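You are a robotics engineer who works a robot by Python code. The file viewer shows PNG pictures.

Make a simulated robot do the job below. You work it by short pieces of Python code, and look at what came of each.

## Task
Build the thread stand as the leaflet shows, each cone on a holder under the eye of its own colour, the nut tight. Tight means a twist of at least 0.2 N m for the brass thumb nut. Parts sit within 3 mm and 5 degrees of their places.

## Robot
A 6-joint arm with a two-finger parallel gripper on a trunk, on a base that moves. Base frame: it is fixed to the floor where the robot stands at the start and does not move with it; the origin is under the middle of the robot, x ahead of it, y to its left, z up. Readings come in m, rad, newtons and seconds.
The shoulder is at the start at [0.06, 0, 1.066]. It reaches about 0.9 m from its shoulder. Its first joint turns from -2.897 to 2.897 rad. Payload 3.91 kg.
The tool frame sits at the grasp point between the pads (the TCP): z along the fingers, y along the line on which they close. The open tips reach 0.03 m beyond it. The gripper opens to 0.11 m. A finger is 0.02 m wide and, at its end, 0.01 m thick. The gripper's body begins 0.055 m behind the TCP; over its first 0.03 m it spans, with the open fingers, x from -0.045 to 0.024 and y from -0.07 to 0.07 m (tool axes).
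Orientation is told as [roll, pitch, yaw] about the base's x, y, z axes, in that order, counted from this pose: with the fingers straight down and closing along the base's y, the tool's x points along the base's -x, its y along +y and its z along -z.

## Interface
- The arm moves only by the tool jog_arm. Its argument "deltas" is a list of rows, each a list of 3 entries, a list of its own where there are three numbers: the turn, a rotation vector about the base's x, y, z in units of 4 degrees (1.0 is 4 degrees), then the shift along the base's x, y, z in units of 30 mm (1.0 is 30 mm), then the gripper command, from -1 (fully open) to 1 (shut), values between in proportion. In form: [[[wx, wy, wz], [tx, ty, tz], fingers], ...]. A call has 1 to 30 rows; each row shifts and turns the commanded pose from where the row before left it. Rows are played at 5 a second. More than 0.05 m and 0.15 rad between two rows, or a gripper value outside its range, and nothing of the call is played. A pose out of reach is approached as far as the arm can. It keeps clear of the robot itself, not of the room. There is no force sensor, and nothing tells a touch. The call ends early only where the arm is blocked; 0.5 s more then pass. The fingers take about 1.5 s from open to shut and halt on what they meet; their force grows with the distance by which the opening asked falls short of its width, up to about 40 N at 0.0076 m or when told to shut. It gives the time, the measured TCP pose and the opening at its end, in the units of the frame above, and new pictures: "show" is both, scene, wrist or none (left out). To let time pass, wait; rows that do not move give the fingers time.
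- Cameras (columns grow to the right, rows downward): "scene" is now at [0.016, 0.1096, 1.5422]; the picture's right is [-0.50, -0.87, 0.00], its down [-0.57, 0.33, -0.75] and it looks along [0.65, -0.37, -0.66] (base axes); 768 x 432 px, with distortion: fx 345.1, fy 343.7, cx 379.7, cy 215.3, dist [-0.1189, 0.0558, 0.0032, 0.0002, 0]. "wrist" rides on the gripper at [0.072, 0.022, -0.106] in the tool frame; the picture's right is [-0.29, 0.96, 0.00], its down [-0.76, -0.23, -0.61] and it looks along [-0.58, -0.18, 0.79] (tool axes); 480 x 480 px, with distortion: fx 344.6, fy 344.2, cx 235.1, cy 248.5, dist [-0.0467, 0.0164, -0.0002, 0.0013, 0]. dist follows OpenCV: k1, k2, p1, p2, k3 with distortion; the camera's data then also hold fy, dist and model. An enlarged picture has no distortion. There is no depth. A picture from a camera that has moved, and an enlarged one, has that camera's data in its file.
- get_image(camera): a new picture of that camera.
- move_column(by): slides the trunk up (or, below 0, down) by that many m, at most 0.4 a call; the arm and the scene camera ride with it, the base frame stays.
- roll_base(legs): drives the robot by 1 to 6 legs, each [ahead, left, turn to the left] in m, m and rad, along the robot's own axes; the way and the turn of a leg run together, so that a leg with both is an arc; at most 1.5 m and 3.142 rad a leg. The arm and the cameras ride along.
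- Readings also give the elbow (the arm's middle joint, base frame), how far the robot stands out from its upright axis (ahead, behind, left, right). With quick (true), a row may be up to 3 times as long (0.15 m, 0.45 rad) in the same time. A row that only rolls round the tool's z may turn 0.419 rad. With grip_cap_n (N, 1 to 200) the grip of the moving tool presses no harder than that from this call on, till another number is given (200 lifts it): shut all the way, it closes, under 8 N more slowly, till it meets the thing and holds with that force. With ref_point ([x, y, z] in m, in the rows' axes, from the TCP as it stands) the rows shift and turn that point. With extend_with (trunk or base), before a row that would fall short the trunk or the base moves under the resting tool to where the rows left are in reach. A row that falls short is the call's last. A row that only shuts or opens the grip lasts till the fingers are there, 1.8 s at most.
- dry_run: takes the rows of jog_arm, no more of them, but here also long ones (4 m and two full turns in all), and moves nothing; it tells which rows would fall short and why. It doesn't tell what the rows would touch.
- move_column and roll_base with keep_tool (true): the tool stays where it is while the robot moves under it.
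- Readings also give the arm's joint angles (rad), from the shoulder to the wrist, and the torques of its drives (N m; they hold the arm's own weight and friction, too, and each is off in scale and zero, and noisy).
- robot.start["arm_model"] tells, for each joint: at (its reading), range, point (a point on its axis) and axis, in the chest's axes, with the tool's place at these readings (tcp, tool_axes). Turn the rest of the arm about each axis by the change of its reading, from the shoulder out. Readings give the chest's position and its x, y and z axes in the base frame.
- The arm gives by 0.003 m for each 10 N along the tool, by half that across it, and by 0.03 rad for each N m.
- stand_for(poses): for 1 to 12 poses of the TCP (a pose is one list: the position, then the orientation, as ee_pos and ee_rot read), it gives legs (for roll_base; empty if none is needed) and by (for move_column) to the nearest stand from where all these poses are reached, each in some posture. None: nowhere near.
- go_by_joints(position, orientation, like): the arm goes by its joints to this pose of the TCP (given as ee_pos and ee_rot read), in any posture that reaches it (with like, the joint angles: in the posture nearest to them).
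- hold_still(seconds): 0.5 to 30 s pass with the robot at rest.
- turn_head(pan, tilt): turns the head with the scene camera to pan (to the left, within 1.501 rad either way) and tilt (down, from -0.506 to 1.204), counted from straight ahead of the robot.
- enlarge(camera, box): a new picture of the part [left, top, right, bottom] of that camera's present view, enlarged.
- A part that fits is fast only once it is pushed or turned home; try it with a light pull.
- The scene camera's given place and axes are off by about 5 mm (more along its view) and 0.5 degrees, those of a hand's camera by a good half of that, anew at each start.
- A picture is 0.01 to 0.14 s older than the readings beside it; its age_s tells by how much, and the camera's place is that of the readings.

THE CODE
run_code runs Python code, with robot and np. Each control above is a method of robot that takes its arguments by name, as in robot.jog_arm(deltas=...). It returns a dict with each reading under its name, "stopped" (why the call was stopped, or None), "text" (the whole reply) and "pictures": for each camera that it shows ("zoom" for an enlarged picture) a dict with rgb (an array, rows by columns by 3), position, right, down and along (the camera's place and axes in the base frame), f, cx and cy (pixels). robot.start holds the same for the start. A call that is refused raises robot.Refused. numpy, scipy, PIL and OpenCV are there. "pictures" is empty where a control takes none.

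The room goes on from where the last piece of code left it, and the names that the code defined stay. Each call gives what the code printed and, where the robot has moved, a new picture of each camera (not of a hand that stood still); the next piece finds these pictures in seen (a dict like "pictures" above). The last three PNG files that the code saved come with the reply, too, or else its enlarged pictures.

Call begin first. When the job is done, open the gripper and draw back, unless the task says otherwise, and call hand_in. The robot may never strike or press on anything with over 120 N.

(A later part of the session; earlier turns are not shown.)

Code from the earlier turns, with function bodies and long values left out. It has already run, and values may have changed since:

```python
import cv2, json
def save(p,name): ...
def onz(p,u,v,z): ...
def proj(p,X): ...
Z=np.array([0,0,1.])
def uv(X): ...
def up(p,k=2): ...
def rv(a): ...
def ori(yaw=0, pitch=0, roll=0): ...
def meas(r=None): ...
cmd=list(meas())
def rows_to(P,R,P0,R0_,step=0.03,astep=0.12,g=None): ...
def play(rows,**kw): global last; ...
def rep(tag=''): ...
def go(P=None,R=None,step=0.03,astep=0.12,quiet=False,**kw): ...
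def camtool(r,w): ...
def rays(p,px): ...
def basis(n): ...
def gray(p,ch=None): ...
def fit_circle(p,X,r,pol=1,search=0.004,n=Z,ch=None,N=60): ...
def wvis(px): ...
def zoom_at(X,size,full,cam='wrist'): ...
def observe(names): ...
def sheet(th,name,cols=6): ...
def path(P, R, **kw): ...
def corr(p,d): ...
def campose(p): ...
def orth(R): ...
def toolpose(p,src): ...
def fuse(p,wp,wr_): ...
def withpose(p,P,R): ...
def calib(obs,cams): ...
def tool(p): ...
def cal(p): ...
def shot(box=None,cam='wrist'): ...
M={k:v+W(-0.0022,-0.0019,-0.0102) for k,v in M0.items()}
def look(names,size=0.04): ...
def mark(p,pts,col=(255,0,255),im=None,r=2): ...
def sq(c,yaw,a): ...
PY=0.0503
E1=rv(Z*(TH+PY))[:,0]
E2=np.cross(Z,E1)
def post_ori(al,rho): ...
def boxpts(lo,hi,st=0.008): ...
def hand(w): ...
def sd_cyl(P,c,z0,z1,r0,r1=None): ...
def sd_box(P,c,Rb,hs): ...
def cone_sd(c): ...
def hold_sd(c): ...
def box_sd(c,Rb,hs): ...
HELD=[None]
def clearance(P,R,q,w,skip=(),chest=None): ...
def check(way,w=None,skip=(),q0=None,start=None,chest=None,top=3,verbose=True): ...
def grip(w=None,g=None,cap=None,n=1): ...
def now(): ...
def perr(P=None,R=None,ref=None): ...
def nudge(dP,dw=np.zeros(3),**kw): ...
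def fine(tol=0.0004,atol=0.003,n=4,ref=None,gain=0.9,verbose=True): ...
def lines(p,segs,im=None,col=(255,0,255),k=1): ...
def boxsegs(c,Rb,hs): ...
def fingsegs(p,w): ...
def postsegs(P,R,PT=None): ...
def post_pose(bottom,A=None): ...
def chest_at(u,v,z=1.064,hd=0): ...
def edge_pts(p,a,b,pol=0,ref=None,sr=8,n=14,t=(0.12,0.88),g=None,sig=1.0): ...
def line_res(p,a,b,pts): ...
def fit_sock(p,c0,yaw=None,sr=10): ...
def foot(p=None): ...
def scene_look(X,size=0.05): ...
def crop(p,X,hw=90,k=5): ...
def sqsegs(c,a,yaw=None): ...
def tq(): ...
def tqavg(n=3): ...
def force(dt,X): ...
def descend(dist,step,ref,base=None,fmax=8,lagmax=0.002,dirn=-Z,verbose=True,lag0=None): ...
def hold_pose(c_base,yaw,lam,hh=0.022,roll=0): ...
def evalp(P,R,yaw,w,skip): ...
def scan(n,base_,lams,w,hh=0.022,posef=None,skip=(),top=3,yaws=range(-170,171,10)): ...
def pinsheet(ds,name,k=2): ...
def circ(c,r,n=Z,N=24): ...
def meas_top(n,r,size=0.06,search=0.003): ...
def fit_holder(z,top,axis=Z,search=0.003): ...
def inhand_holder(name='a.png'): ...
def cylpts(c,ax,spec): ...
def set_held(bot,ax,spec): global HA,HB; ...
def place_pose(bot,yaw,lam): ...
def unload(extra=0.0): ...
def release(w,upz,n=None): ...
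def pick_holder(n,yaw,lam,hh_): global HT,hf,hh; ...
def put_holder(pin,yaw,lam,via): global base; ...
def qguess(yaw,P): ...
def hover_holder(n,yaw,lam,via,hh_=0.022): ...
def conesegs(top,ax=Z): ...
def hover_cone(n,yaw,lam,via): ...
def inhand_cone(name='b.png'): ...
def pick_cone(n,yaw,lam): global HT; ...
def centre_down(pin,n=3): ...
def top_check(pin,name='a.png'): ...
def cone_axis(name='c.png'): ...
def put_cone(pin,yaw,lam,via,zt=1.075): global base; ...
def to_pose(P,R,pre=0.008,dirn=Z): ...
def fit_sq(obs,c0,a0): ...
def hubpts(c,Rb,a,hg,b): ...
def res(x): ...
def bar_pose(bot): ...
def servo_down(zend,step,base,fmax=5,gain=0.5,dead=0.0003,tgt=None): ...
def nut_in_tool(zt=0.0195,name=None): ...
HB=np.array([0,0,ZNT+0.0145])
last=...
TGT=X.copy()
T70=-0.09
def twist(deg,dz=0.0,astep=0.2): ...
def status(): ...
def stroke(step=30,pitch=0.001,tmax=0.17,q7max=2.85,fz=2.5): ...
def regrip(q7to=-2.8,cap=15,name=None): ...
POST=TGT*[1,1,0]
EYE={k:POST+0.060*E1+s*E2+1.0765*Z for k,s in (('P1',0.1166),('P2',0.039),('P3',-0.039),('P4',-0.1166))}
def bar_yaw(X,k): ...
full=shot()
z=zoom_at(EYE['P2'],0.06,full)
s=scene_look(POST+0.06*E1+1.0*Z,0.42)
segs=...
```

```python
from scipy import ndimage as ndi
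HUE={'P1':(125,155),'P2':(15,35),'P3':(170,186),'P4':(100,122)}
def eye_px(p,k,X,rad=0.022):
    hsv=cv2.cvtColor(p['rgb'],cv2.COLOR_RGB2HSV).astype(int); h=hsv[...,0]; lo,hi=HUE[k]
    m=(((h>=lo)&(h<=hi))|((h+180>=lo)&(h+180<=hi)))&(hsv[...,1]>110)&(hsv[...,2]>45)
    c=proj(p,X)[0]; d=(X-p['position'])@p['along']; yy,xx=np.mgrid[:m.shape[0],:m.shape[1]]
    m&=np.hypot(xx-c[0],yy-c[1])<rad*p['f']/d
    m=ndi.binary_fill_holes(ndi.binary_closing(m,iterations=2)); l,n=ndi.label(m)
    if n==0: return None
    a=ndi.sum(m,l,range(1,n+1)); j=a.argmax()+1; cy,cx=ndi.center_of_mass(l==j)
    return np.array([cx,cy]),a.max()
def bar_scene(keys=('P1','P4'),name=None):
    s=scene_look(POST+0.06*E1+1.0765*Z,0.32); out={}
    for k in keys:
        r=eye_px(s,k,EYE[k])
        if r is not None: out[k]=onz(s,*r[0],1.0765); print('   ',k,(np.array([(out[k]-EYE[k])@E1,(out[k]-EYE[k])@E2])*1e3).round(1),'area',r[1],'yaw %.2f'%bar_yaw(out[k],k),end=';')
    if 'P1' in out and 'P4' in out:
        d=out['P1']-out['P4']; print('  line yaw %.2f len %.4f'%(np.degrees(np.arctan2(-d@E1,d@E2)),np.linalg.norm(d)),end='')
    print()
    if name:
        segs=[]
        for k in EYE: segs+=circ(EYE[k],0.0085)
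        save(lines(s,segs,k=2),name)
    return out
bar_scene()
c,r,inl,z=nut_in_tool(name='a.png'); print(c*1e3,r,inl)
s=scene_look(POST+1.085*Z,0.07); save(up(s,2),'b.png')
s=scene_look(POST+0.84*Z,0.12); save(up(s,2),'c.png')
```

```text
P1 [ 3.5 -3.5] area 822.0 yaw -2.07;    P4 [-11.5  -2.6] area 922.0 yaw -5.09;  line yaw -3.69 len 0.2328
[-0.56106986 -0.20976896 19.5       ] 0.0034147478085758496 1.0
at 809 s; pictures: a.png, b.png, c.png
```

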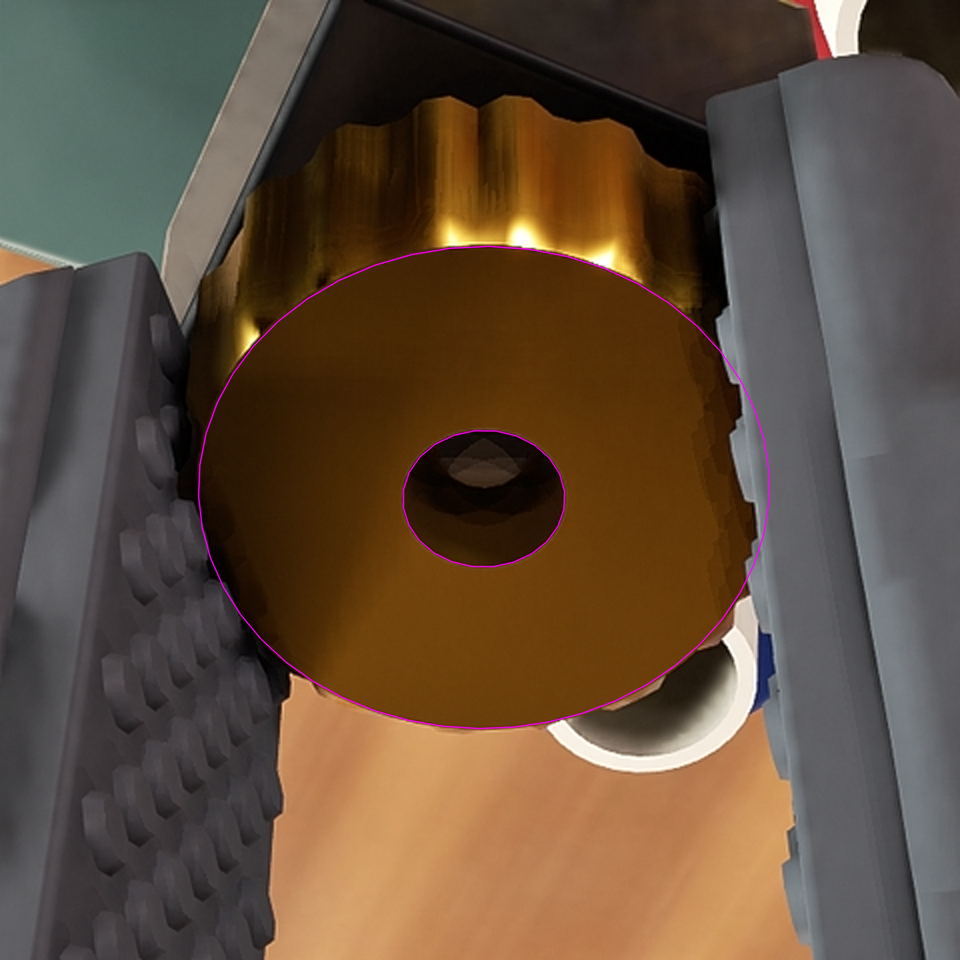

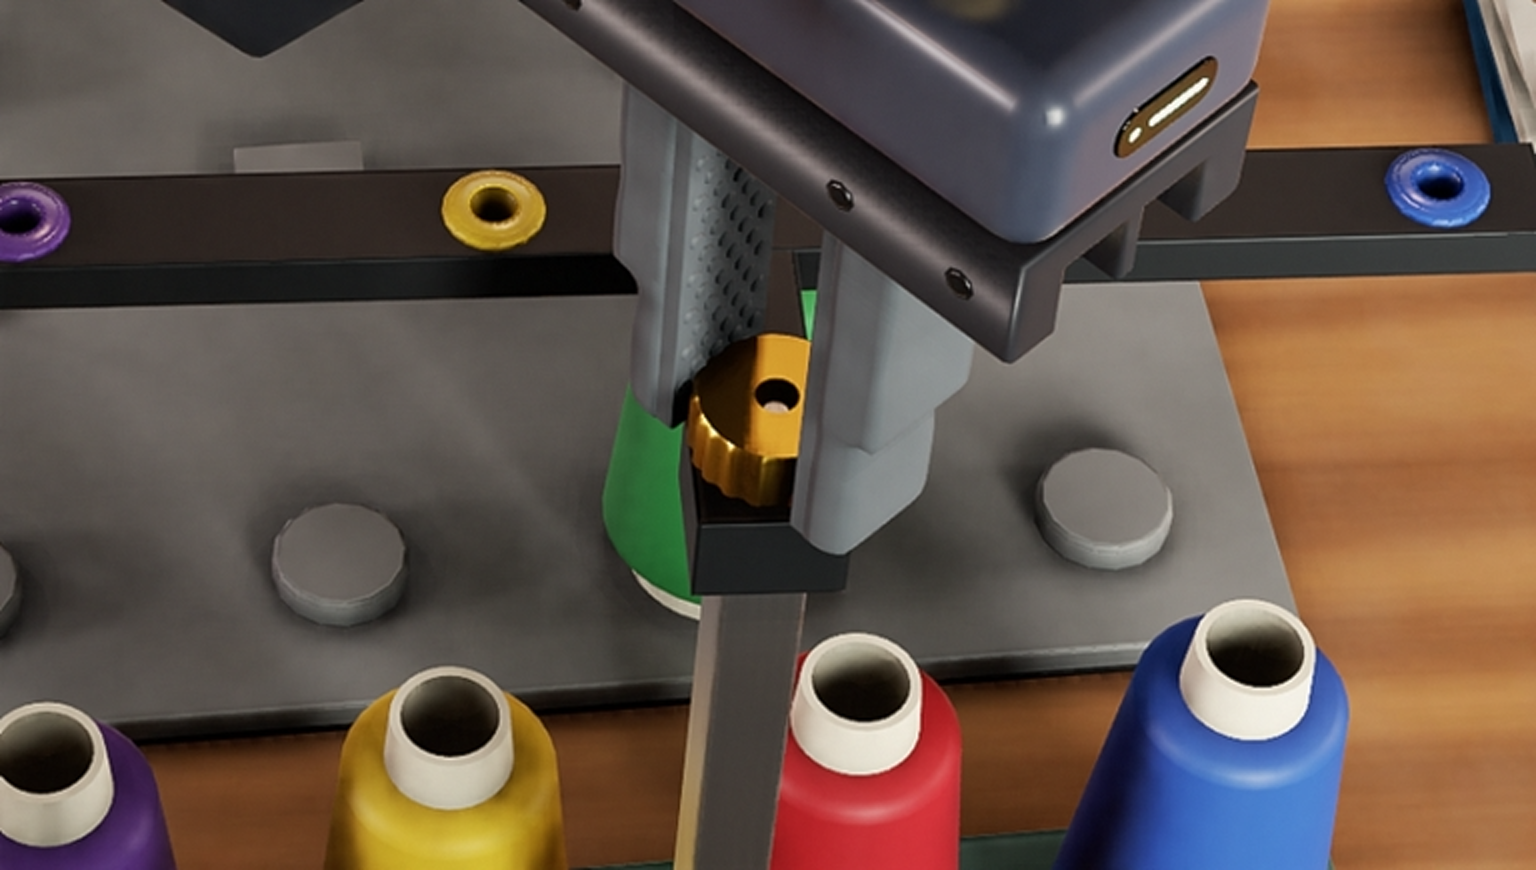

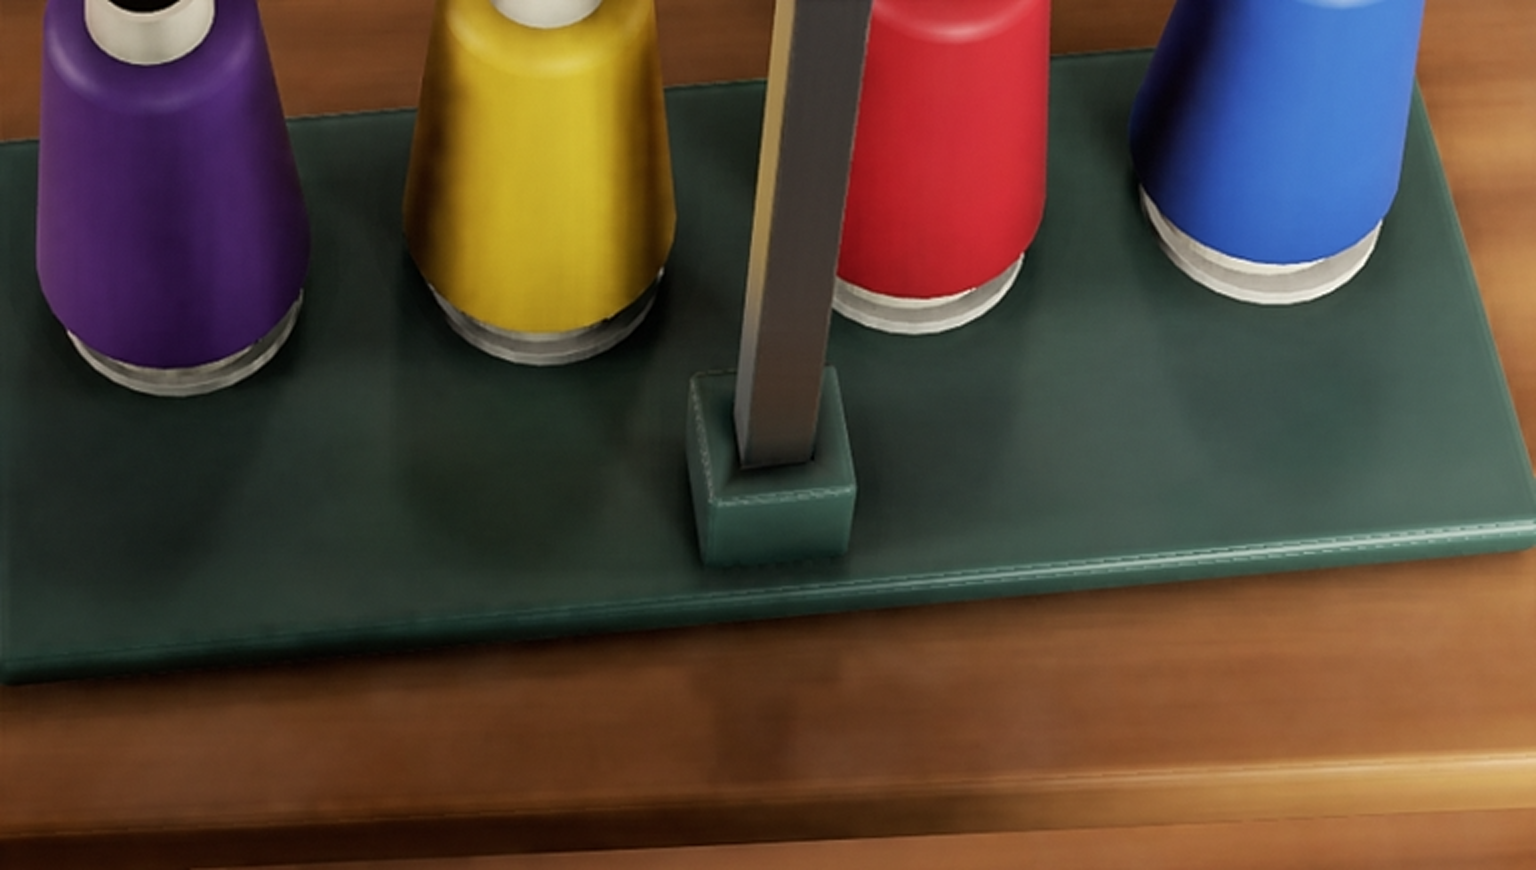

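```python
for i in range(4):
    twist(5)
    status(); t=tqavg(5)[5]-T70; print('   avg t7 %.3f'%t)
    o=bar_scene()
    if t>0.33: break
    if 'P1' in o and 'P4' in o:
        d=o['P1']-o['P4']
        if np.degrees(np.arctan2(-d@E1,d@E2))<-5.5: break
c,r,inl,z=nut_in_tool(name='a.png'); print(c*1e3,r,inl)
s=scene_look(POST+0.84*Z,0.12); save(up(s,2),'c.png')
```

```text
turn 1487 q7 1.16 z 1.0828 off [-0.1 -0.5] lag 0.6 rot [-6. -0.  3.] F [ 2.1 -2.7  1.9] t7 0.21 w 0.0233
   avg t7 0.156
    P1 [ 4.1 -3.7] area 817.0 yaw -2.35;    P4 [-12.2  -2.8] area 905.0 yaw -5.40;  line yaw -4.01 len 0.2328
turn 1492 q7 1.24 z 1.0827 off [-0.5 -0.5] lag 0.4 rot [-5.  0.  4.] F [ 4.1 -2.7  1.3] t7 0.22 w 0.0233
   avg t7 0.154
    P1 [ 4.6 -4.2] area 812.0 yaw -2.64;    P4 [-13.1  -3.2] area 910.0 yaw -5.82;  line yaw -4.34 len 0.2329
turn 1497 q7 1.33 z 1.0831 off [-0.3 -0.5] lag 0.8 rot [-3.  1.  0.] F [ 4.1 -2.5  1.8] t7 0.16 w 0.0233
   avg t7 0.146
    P1 [ 5.2 -4.5] area 809.0 yaw -2.96;    P4 [-13.6  -3.5] area 923.0 yaw -6.08;  line yaw -4.62 len 0.2329
turn 1502 q7 1.42 z 1.0822 off [-0.5 -0.4] lag -0.0 rot [-4.  3.  2.] F [ 4.1 -2.3  2.6] t7 0.30 w 0.0233
   avg t7 0.190
    P1 [ 5.6 -4.7] area 815.0 yaw -3.17;    P4 [-13.9  -3.5] area 942.0 yaw -6.23;  line yaw -4.81 len 0.2328
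[-0.57131388 -0.2182972  19.5       ] 0.0034204987301058518 1.0
at 816 s; pictures: scene, wrist, a.png, c.png
```

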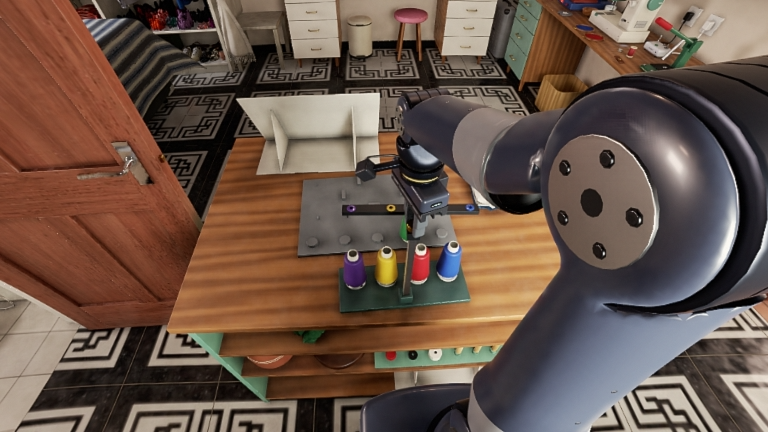

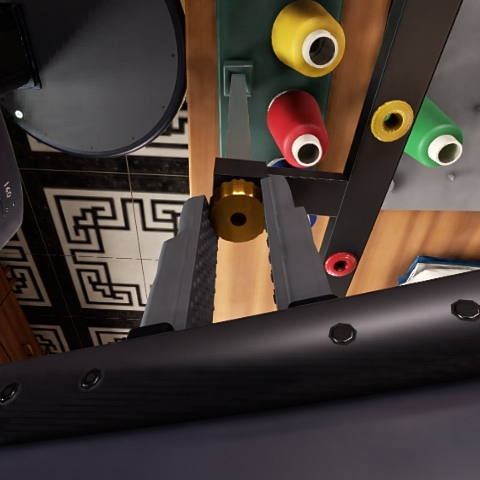

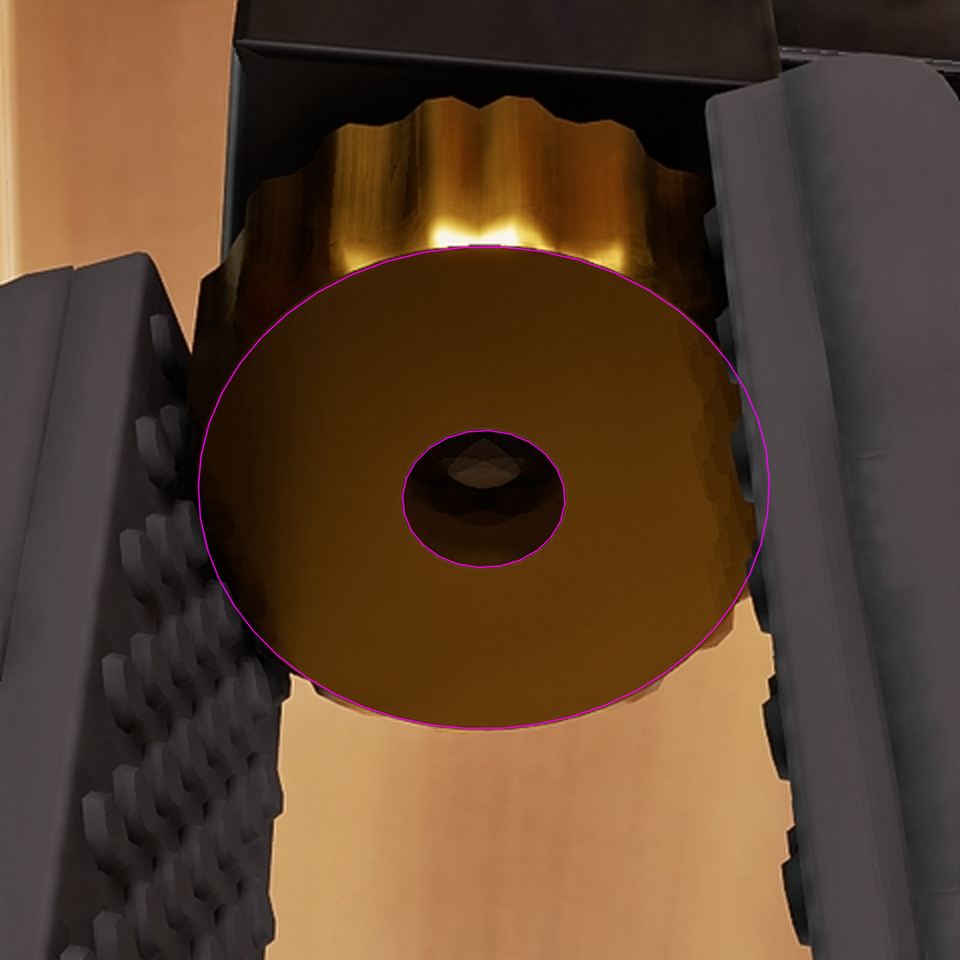

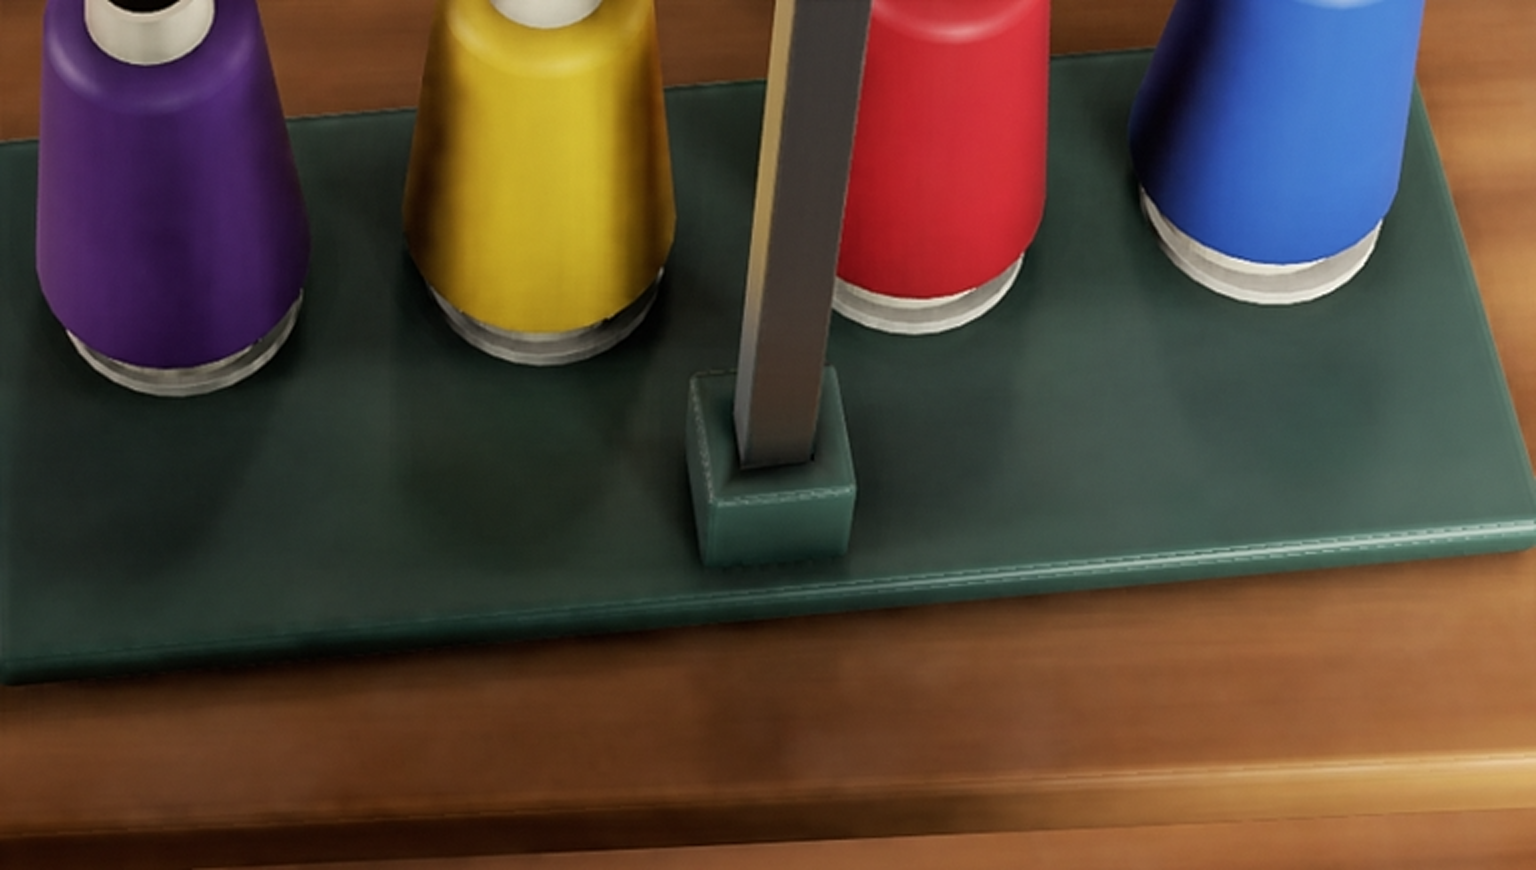

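```python
def line_yaw(o):
    d=o['P1']-o['P4']; return np.degrees(np.arctan2(-d@E1,d@E2))
for i in range(5):
    twist(4)
    status(); t=tqavg(5)[5]-T70; print('   avg t7 %.3f'%t)
    o=bar_scene()
    if t>0.31: break
    if 'P1' in o and 'P4' in o and line_yaw(o)<-6.5: break
c,r,inl,z=nut_in_tool(name='a.png'); print(c*1e3,r,inl)
s=scene_look(POST+0.84*Z,0.12); save(up(s,2),'c.png')
```

```text
turn 1506 q7 1.49 z 1.0822 off [-0.3 -0.1] lag -0.1 rot [-4.  3.  2.] F [ 4.5 -2.2  1.8] t7 0.26 w 0.0233
   avg t7 0.176
    P1 [ 5.9 -5. ] area 804.0 yaw -3.31;    P4 [-14.5  -3.8] area 915.0 yaw -6.54;  line yaw -5.03 len 0.2329
turn 1510 q7 1.56 z 1.0829 off [-0.5 -0.3] lag 0.7 rot [-2.  4.  1.] F [ 2.7 -2.5 -0. ] t7 0.29 w 0.0233
   avg t7 0.186
    P1 [ 6.4 -5.2] area 805.0 yaw -3.55;    P4 [-14.6  -3.8] area 923.0 yaw -6.58;  line yaw -5.17 len 0.2328
turn 1514 q7 1.63 z 1.0827 off [-0.6 -0. ] lag 0.4 rot [-3.  7.  1.] F [ 2.3 -2.1  2.3] t7 0.35 w 0.0233
   avg t7 0.192
    P1 [ 6.8 -5.2] area 806.0 yaw -3.72;    P4 [-14.8  -3.9] area 934.0 yaw -6.68;  line yaw -5.33 len 0.2329
turn 1518 q7 1.69 z 1.0826 off [-0.7 -0.4] lag 0.3 rot [-4.  6.  7.] F [ 2.7 -1.9 -1.3] t7 0.29 w 0.0233
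   avg t7 0.210
    P1 [ 6.9 -5.5] area 809.0 yaw -3.83;    P4 [-15.2  -4. ] area 916.0 yaw -6.86;  line yaw -5.47 len 0.2328
turn 1522 q7 1.76 z 1.0828 off [-0.4 -0.7] lag 0.6 rot [-3.  5.  3.] F [ 2.8 -2.4 -1. ] t7 0.24 w 0.0233
   avg t7 0.166
    P1 [ 7.  -5.5] area 807.0 yaw -3.85;    P4 [-15.2  -4. ] area 926.0 yaw -6.84;  line yaw -5.46 len 0.2328
[-0.62847469 -0.22872076 19.5       ] 0.00341600854910617 1.0
at 825 s; pictures: scene, wrist, a.png, c.png
```

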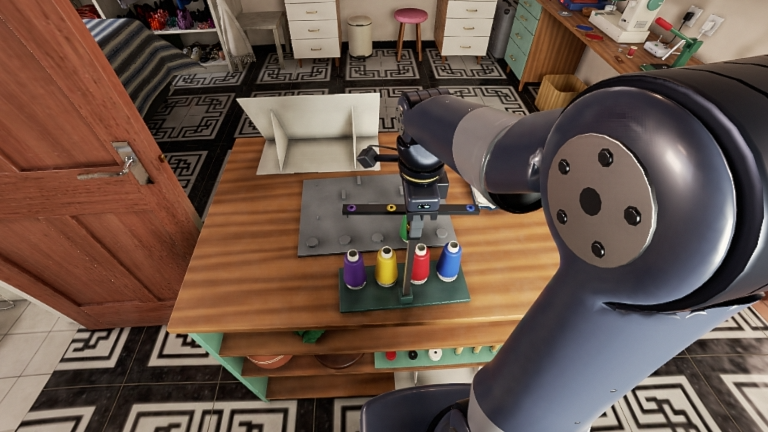

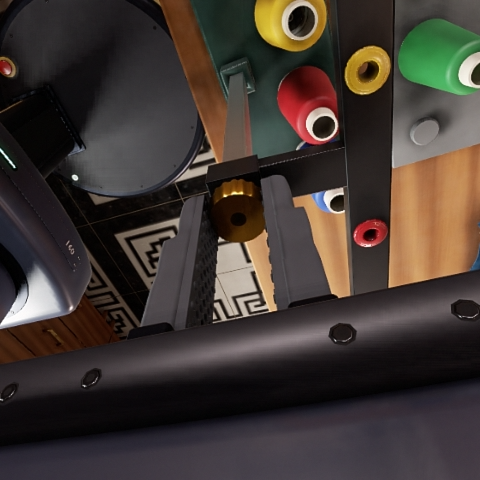

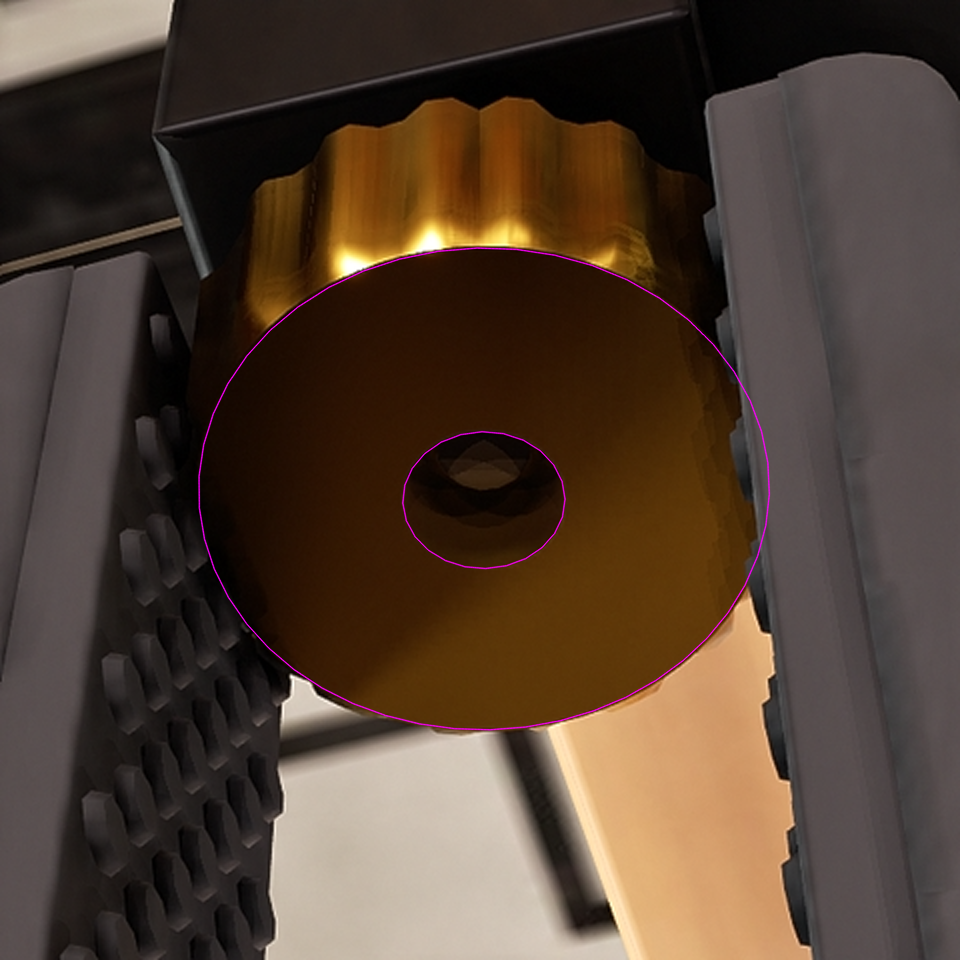

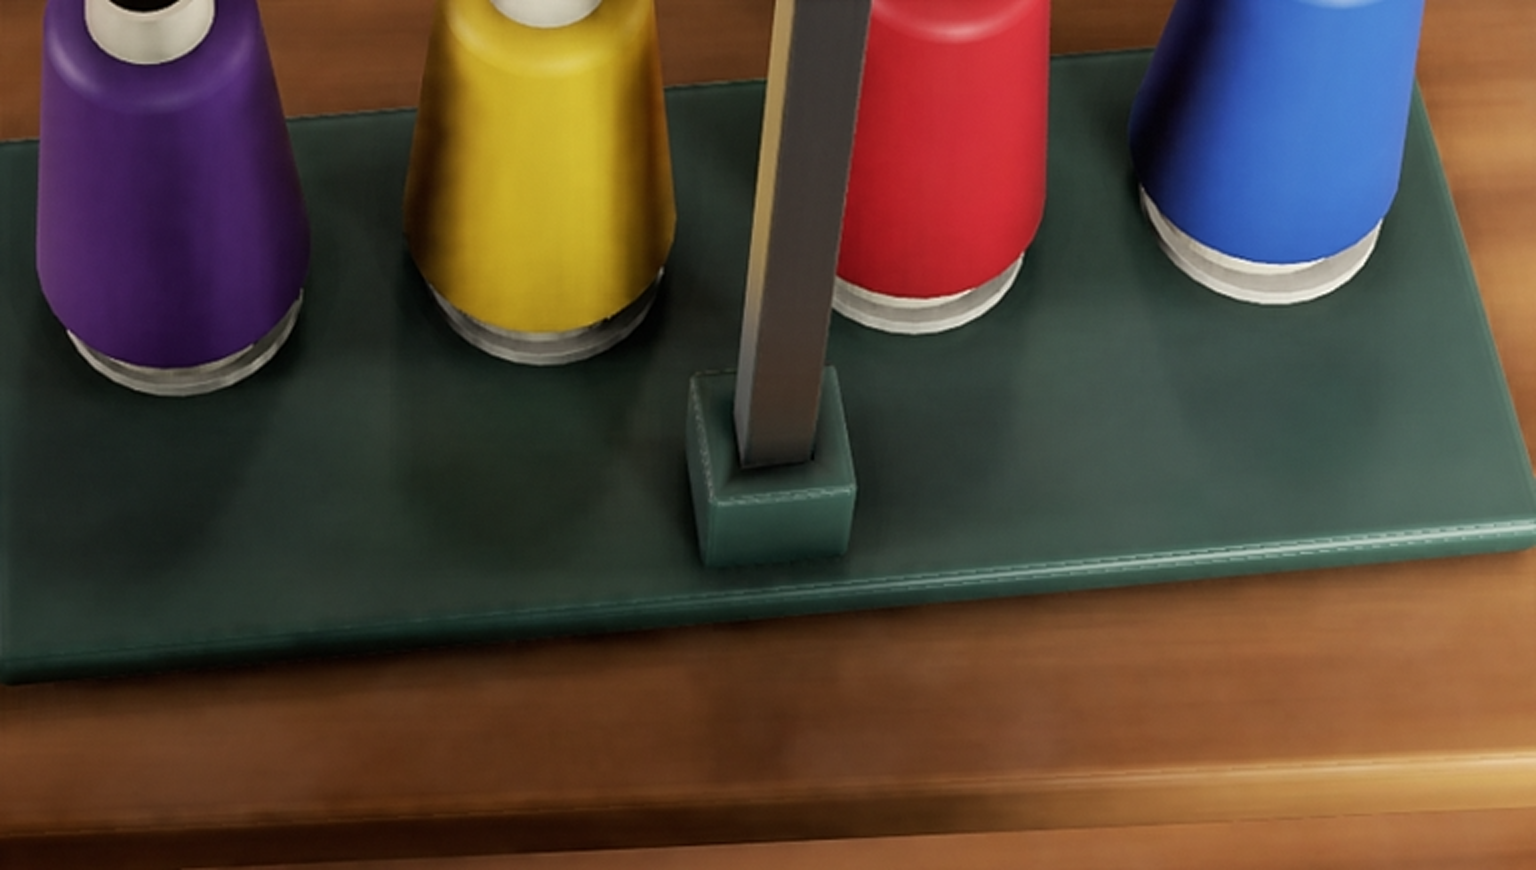

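```python
print(HB, HELD)
NUTP=cmd[0].copy(); NUTR=cmd[1].copy()
release(0.045,0.035)
print('y axis in plate axes',cmd[1][:,1]@E1,cmd[1][:,1]@E2,'x',cmd[1][:,0]@E1,cmd[1][:,0]@E2, last['joint angles'])
o=bar_scene(keys=('P1','P2','P3','P4'),name='a.png')
```

```text
[0.         0.         0.03440541] [array([[ 0.00000000e+00, -9.00000000e-03,  3.44054119e-02],
       [-2.32937141e-03, -8.69333244e-03,  3.44054119e-02],
       [-4.50000000e-03, -7.79422863e-03,  3.44054119e-02],
       [-6.36396103e-03, -6.36396103e-03,  3.44054119e-02],
       [-7.79422863e-03, -4.50000000e-03,  3.44054119e-02],
       [-8.69333244e-03, -2.32937141e-03,  3.44054119e-02],
       [-9.00000000e-03, -5.51091060e-19,  3.44054119e-02],
       [-8.69333244e-03,  2.32937141e-03,  3.44054119e-02],
       [-7.79422863e-03,  4.50000000e-03,  3.44054119e-02],
       [-6.36396103e-03,  6.36396103e-03,  3.44054119e-02],
       [-4.50000000e-03,  7.79422863e-03,  3.44054119e-02],
       [-2.32937141e-03,  8.69333244e-03,  3.44054119e-02],
       [-1.10218212e-18,  9.00000000e-03,  3.44054119e-02],
       [ 2.32937141e-03,  8.69333244e-03,  3.44054119e-02],
       [ 4.50000000e-03,  7.79422863e-03,  3.44054119e-02],
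       [ 6.36396103e-03,  6.36396103e-03,  3.44054119e-02],
       [ 7.79422863e-03,  4.50000000e-03,  3.44054119e-02],
       [ 8.69333244e-03,  2.32937141e-03,  3.44054119e-02],
       [ 9.00000000e-03,  1.65327318e-18,  3.44054119e-02],
       [ 8.69333244e-03, -2.32937141e-03,  3.44054119e-02],
       [ 7.79422863e-03, -4.50000000e-03,  3.44054119e-02],
       [ 6.36396103e-03, -6.36396103e-03,  3.44054119e-02],
       [ 4.50000000e-03, -7.79422863e-03,  3.44054119e-02],
       [ 2.32937141e-03, -8.69333244e-03,  3.44054119e-02],
       [ 0.00000000e+00, -1.30000000e-02,  3.04054119e-02],
       [-3.36464759e-03, -1.25570357e-02,  3.04054119e-02],
       [-6.50000000e-03, -1.12583302e-02,  3.04054119e-02],
       [-9.19238816e-03, -9.19238816e-03,  3.04054119e-02],
       [-1.12583302e-02, -6.50000000e-03,  3.04054119e-02],
       [-1.25570357e-02, -3.36464759e-03,  3.04054119e-02],
       [-1.30000000e-02, -7.96020419e-19,  3.04054119e-02],
       [-1.25570357e-02,  3.36464759e-03,  3.04054119e-02],
       [-1.12583302e-02,  6.50000000e-03,  3.04054119e-02],
       [-9.19238816e-03,  9.19238816e-03,  3.04054119e-02],
       [-6.50000000e-03,  1.12583302e-02,  3.04054119e-02],
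       [-3.36464759e-03,  1.25570357e-02,  3.04054119e-02],
       [-1.59204084e-18,  1.30000000e-02,  3.04054119e-02],
       [ 3.36464759e-03,  1.25570357e-02,  3.04054119e-02],
       [ 6.50000000e-03,  1.12583302e-02,  3.04054119e-02],
       [ 9.19238816e-03,  9.19238816e-03,  3.04054119e-02],
       [ 1.12583302e-02,  6.50000000e-03,  3.04054119e-02],
       [ 1.25570357e-02,  3.36464759e-03,  3.04054119e-02],
       [ 1.30000000e-02,  2.38806126e-18,  3.04054119e-02],
       [ 1.25570357e-02, -3.36464759e-03,  3.04054119e-02],
       [ 1.12583302e-02, -6.50000000e-03,  3.04054119e-02],
       [ 9.19238816e-03, -9.19238816e-03,  3.04054119e-02],
       [ 6.50000000e-03, -1.12583302e-02,  3.04054119e-02],
       [ 3.36464759e-03, -1.25570357e-02,  3.04054119e-02],
       [ 0.00000000e+00, -1.30000000e-02,  1.99054119e-02],
       [-3.36464759e-03, -1.25570357e-02,  1.99054119e-02],
       [-6.50000000e-03, -1.12583302e-02,  1.99054119e-02],
       [-9.19238816e-03, -9.19238816e-03,  1.99054119e-02],
       [-1.12583302e-02, -6.50000000e-03,  1.99054119e-02],
       [-1.25570357e-02, -3.36464759e-03,  1.99054119e-02],
       [-1.30000000e-02, -7.96020419e-19,  1.99054119e-02],
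       [-1.25570357e-02,  3.36464759e-03,  1.99054119e-02],
       [-1.12583302e-02,  6.50000000e-03,  1.99054119e-02],
       [-9.19238816e-03,  9.19238816e-03,  1.99054119e-02],
       [-6.50000000e-03,  1.12583302e-02,  1.99054119e-02],
       [-3.36464759e-03,  1.25570357e-02,  1.99054119e-02],
       [-1.59204084e-18,  1.30000000e-02,  1.99054119e-02],
       [ 3.36464759e-03,  1.25570357e-02,  1.99054119e-02],
       [ 6.50000000e-03,  1.12583302e-02,  1.99054119e-02],
       [ 9.19238816e-03,  9.19238816e-03,  1.99054119e-02],
       [ 1.12583302e-02,  6.50000000e-03,  1.99054119e-02],
       [ 1.25570357e-02,  3.36464759e-03,  1.99054119e-02],
       [ 1.30000000e-02,  2.38806126e-18,  1.99054119e-02],
       [ 1.25570357e-02, -3.36464759e-03,  1.99054119e-02],
       [ 1.12583302e-02, -6.50000000e-03,  1.99054119e-02],
       [ 9.19238816e-03, -9.19238816e-03,  1.99054119e-02],
       [ 6.50000000e-03, -1.12583302e-02,  1.99054119e-02],
       [ 3.36464759e-03, -1.25570357e-02,  1.99054119e-02]])]
y axis in plate axes 0.9986768139651736 -0.05142588111416245 x 0.05142588111416242 0.9986768139651735 [-0.197, 0.199, 0.0, 1.651, -0.002, 1.299, 1.77]
    P1 [ 6.8 -5.4] area 787.0 yaw -3.76;    P2 [ 1.1 -5.3] area 1079.0 yaw -4.15;    P3 [-6.6 -5. ] area 1051.0 yaw -6.48;    P4 [-14.8  -4.1] area 911.0 yaw -6.70;  line yaw -5.33 len 0.2329
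at 827 s; pictures: scene, wrist, a.png
```

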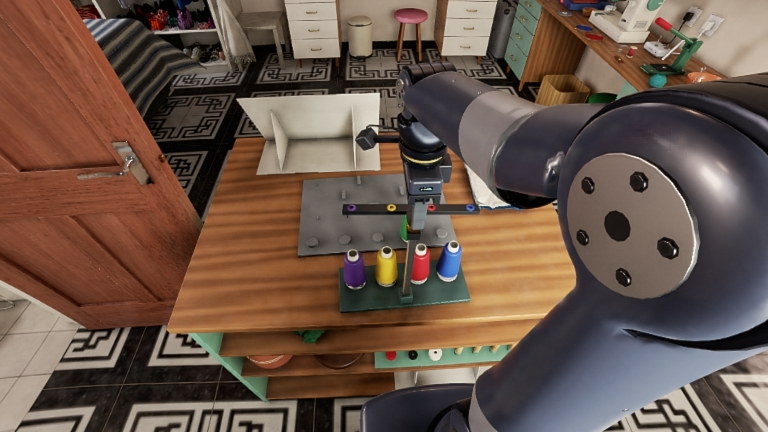

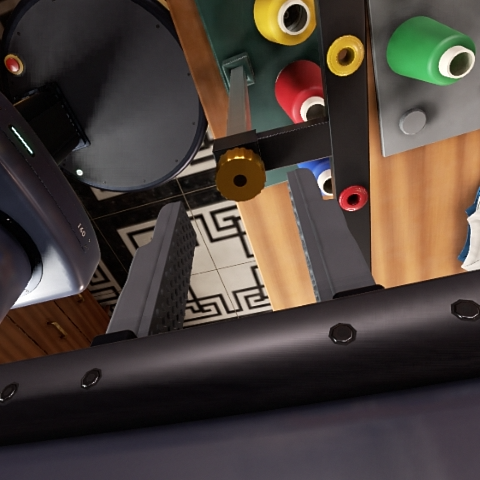

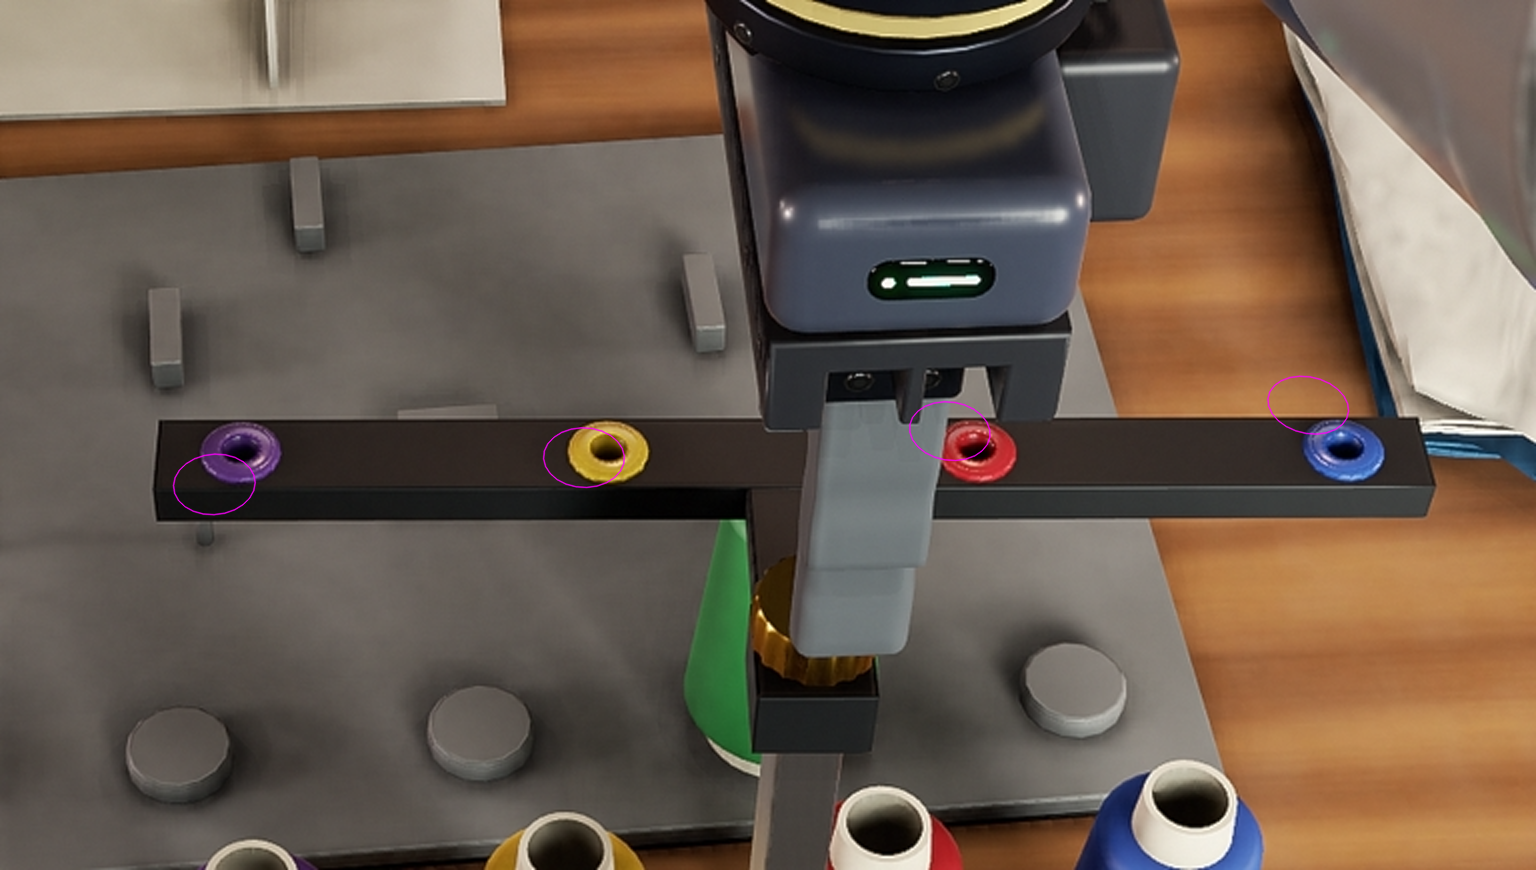

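```python
BY=[-5.33]
def stem_pose(by,z,r=0.031):
    Rz=rv(Z*np.radians(by)); return POST+Rz@E1*r+z*Z, ori(np.degrees(PY)+by)
P,R=stem_pose(BY[0],1.15)
print(check([(P,R)],skip=()))
go(P,R,astep=0.2); fine()
full=shot(); z=zoom_at(POST+0.031*E1+1.075*Z,0.11,full)
def bar_segs(by,zt=1.0745,hw=0.007):
    Rz=rv(Z*np.radians(by)); f=lambda a,b,z: POST+Rz@(a*E1+b*E2)+z*Z
    s=[(f(0.011,hw,zt),f(0.05,hw,zt)),(f(0.011,-hw,zt),f(0.05,-hw,zt)),(f(0.05,-0.135,zt),f(0.05,0.135,zt)),(f(0.07,-0.135,zt),f(0.07,0.135,zt))]
    for e in (0.1166,0.039,-0.039,-0.1166): s+=circ(f(0.06,e,1.0765),0.0085)
    s+=circ(f(0,0,1.098),0.012)
    return s
save(lines(z,bar_segs(BY[0]),k=2),'a.png')
save(lines(full,bar_segs(BY[0]),k=2),'b.png')
```

```text
[ 0.501 -0.222  1.15 ] q [-0.17  0.28  1.57  0.    1.29  0.22] ikerr 0.0000 lim 0.71 dq 0.11 sing 1.29 [('fing/post', 23), ('fing/gstem', 37), ('fing/gbar', 41)]
0.022965644987206615
Traceback (most recent call last):
  File "code102", line 6, in <module>
    go(P,R,astep=0.2); fine()
    ~~^^^^^^^^^^^^^^^
  File "code17", line 51, in go
    ok=play(rows,**kw)
  File "code17", line 41, in play
    last=robot.jog_arm(deltas=rows[i:i+30],**kw)
Refused: row 1 steps farther than a row can; nothing moved
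at 827 s; pictures: scene, wrist
```

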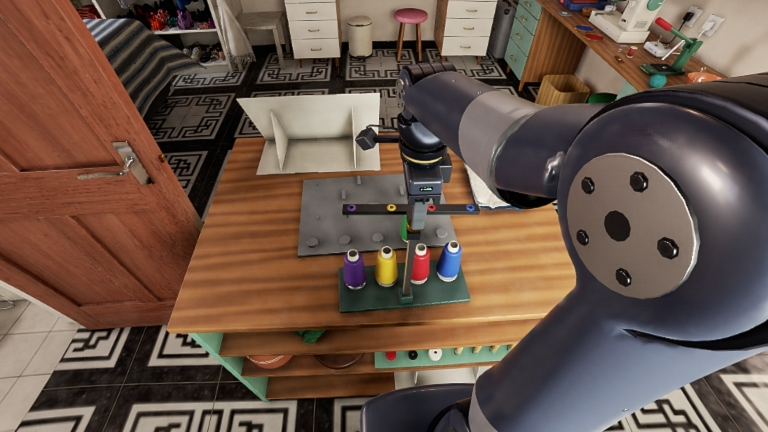

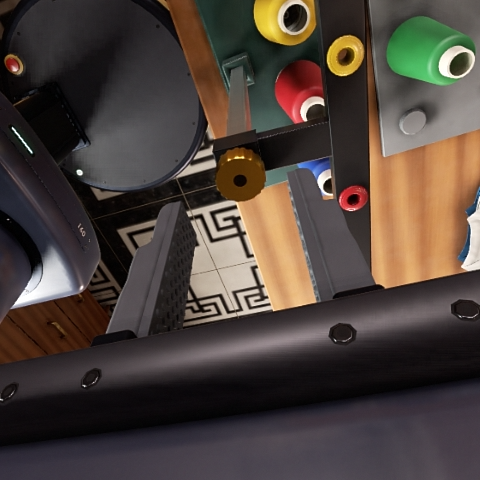

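```python
cmd[:]=[now()[0].copy(),NUTR.copy()]
print(perr())
P,R=stem_pose(BY[0],1.15)
go(P,R); fine()
full=shot(); z=zoom_at(POST+0.031*E1+1.075*Z,0.11,full)
def bar_segs(by,zt=1.0745,hw=0.007):
    Rz=rv(Z*np.radians(by)); f=lambda a,b,z: POST+Rz@(a*E1+b*E2)+z*Z
    s=[(f(0.011,hw,zt),f(0.05,hw,zt)),(f(0.011,-hw,zt),f(0.05,-hw,zt)),(f(0.05,-0.135,zt),f(0.05,0.135,zt)),(f(0.07,-0.135,zt),f(0.07,0.135,zt))]
    for e in (0.1166,0.039,-0.039,-0.1166): s+=circ(f(0.06,e,1.0765),0.0085)
    s+=circ(f(0,0,1.098),0.012)
    return s
save(lines(z,bar_segs(BY[0]),k=2),'a.png')
save(lines(full,bar_segs(BY[0]),k=2),'b.png')
```

```text
(array([0., 0., 0.]), array([ 5.55627505e-03, -5.67483709e-03,  5.89955379e-05]))
 tcp [ 0.499  -0.2223  1.1481] err mm [-1.8 -0.8 -1.9] rot err mrad [-5. -1. -0.] w 0.0454 q [-0.178, 0.279, 0.0, 1.571, -0.005, 1.293, 0.223] tq [-1.36, -11.05, -0.51, -7.13, -0.09, -0.11, -0.15] chest z 1.1171
fine 4 left mm [-1.54 -0.55 -1.65] mrad [ 7.4 -0.9 -6.1]
at 832 s; pictures: scene, wrist, a.png, b.png
```

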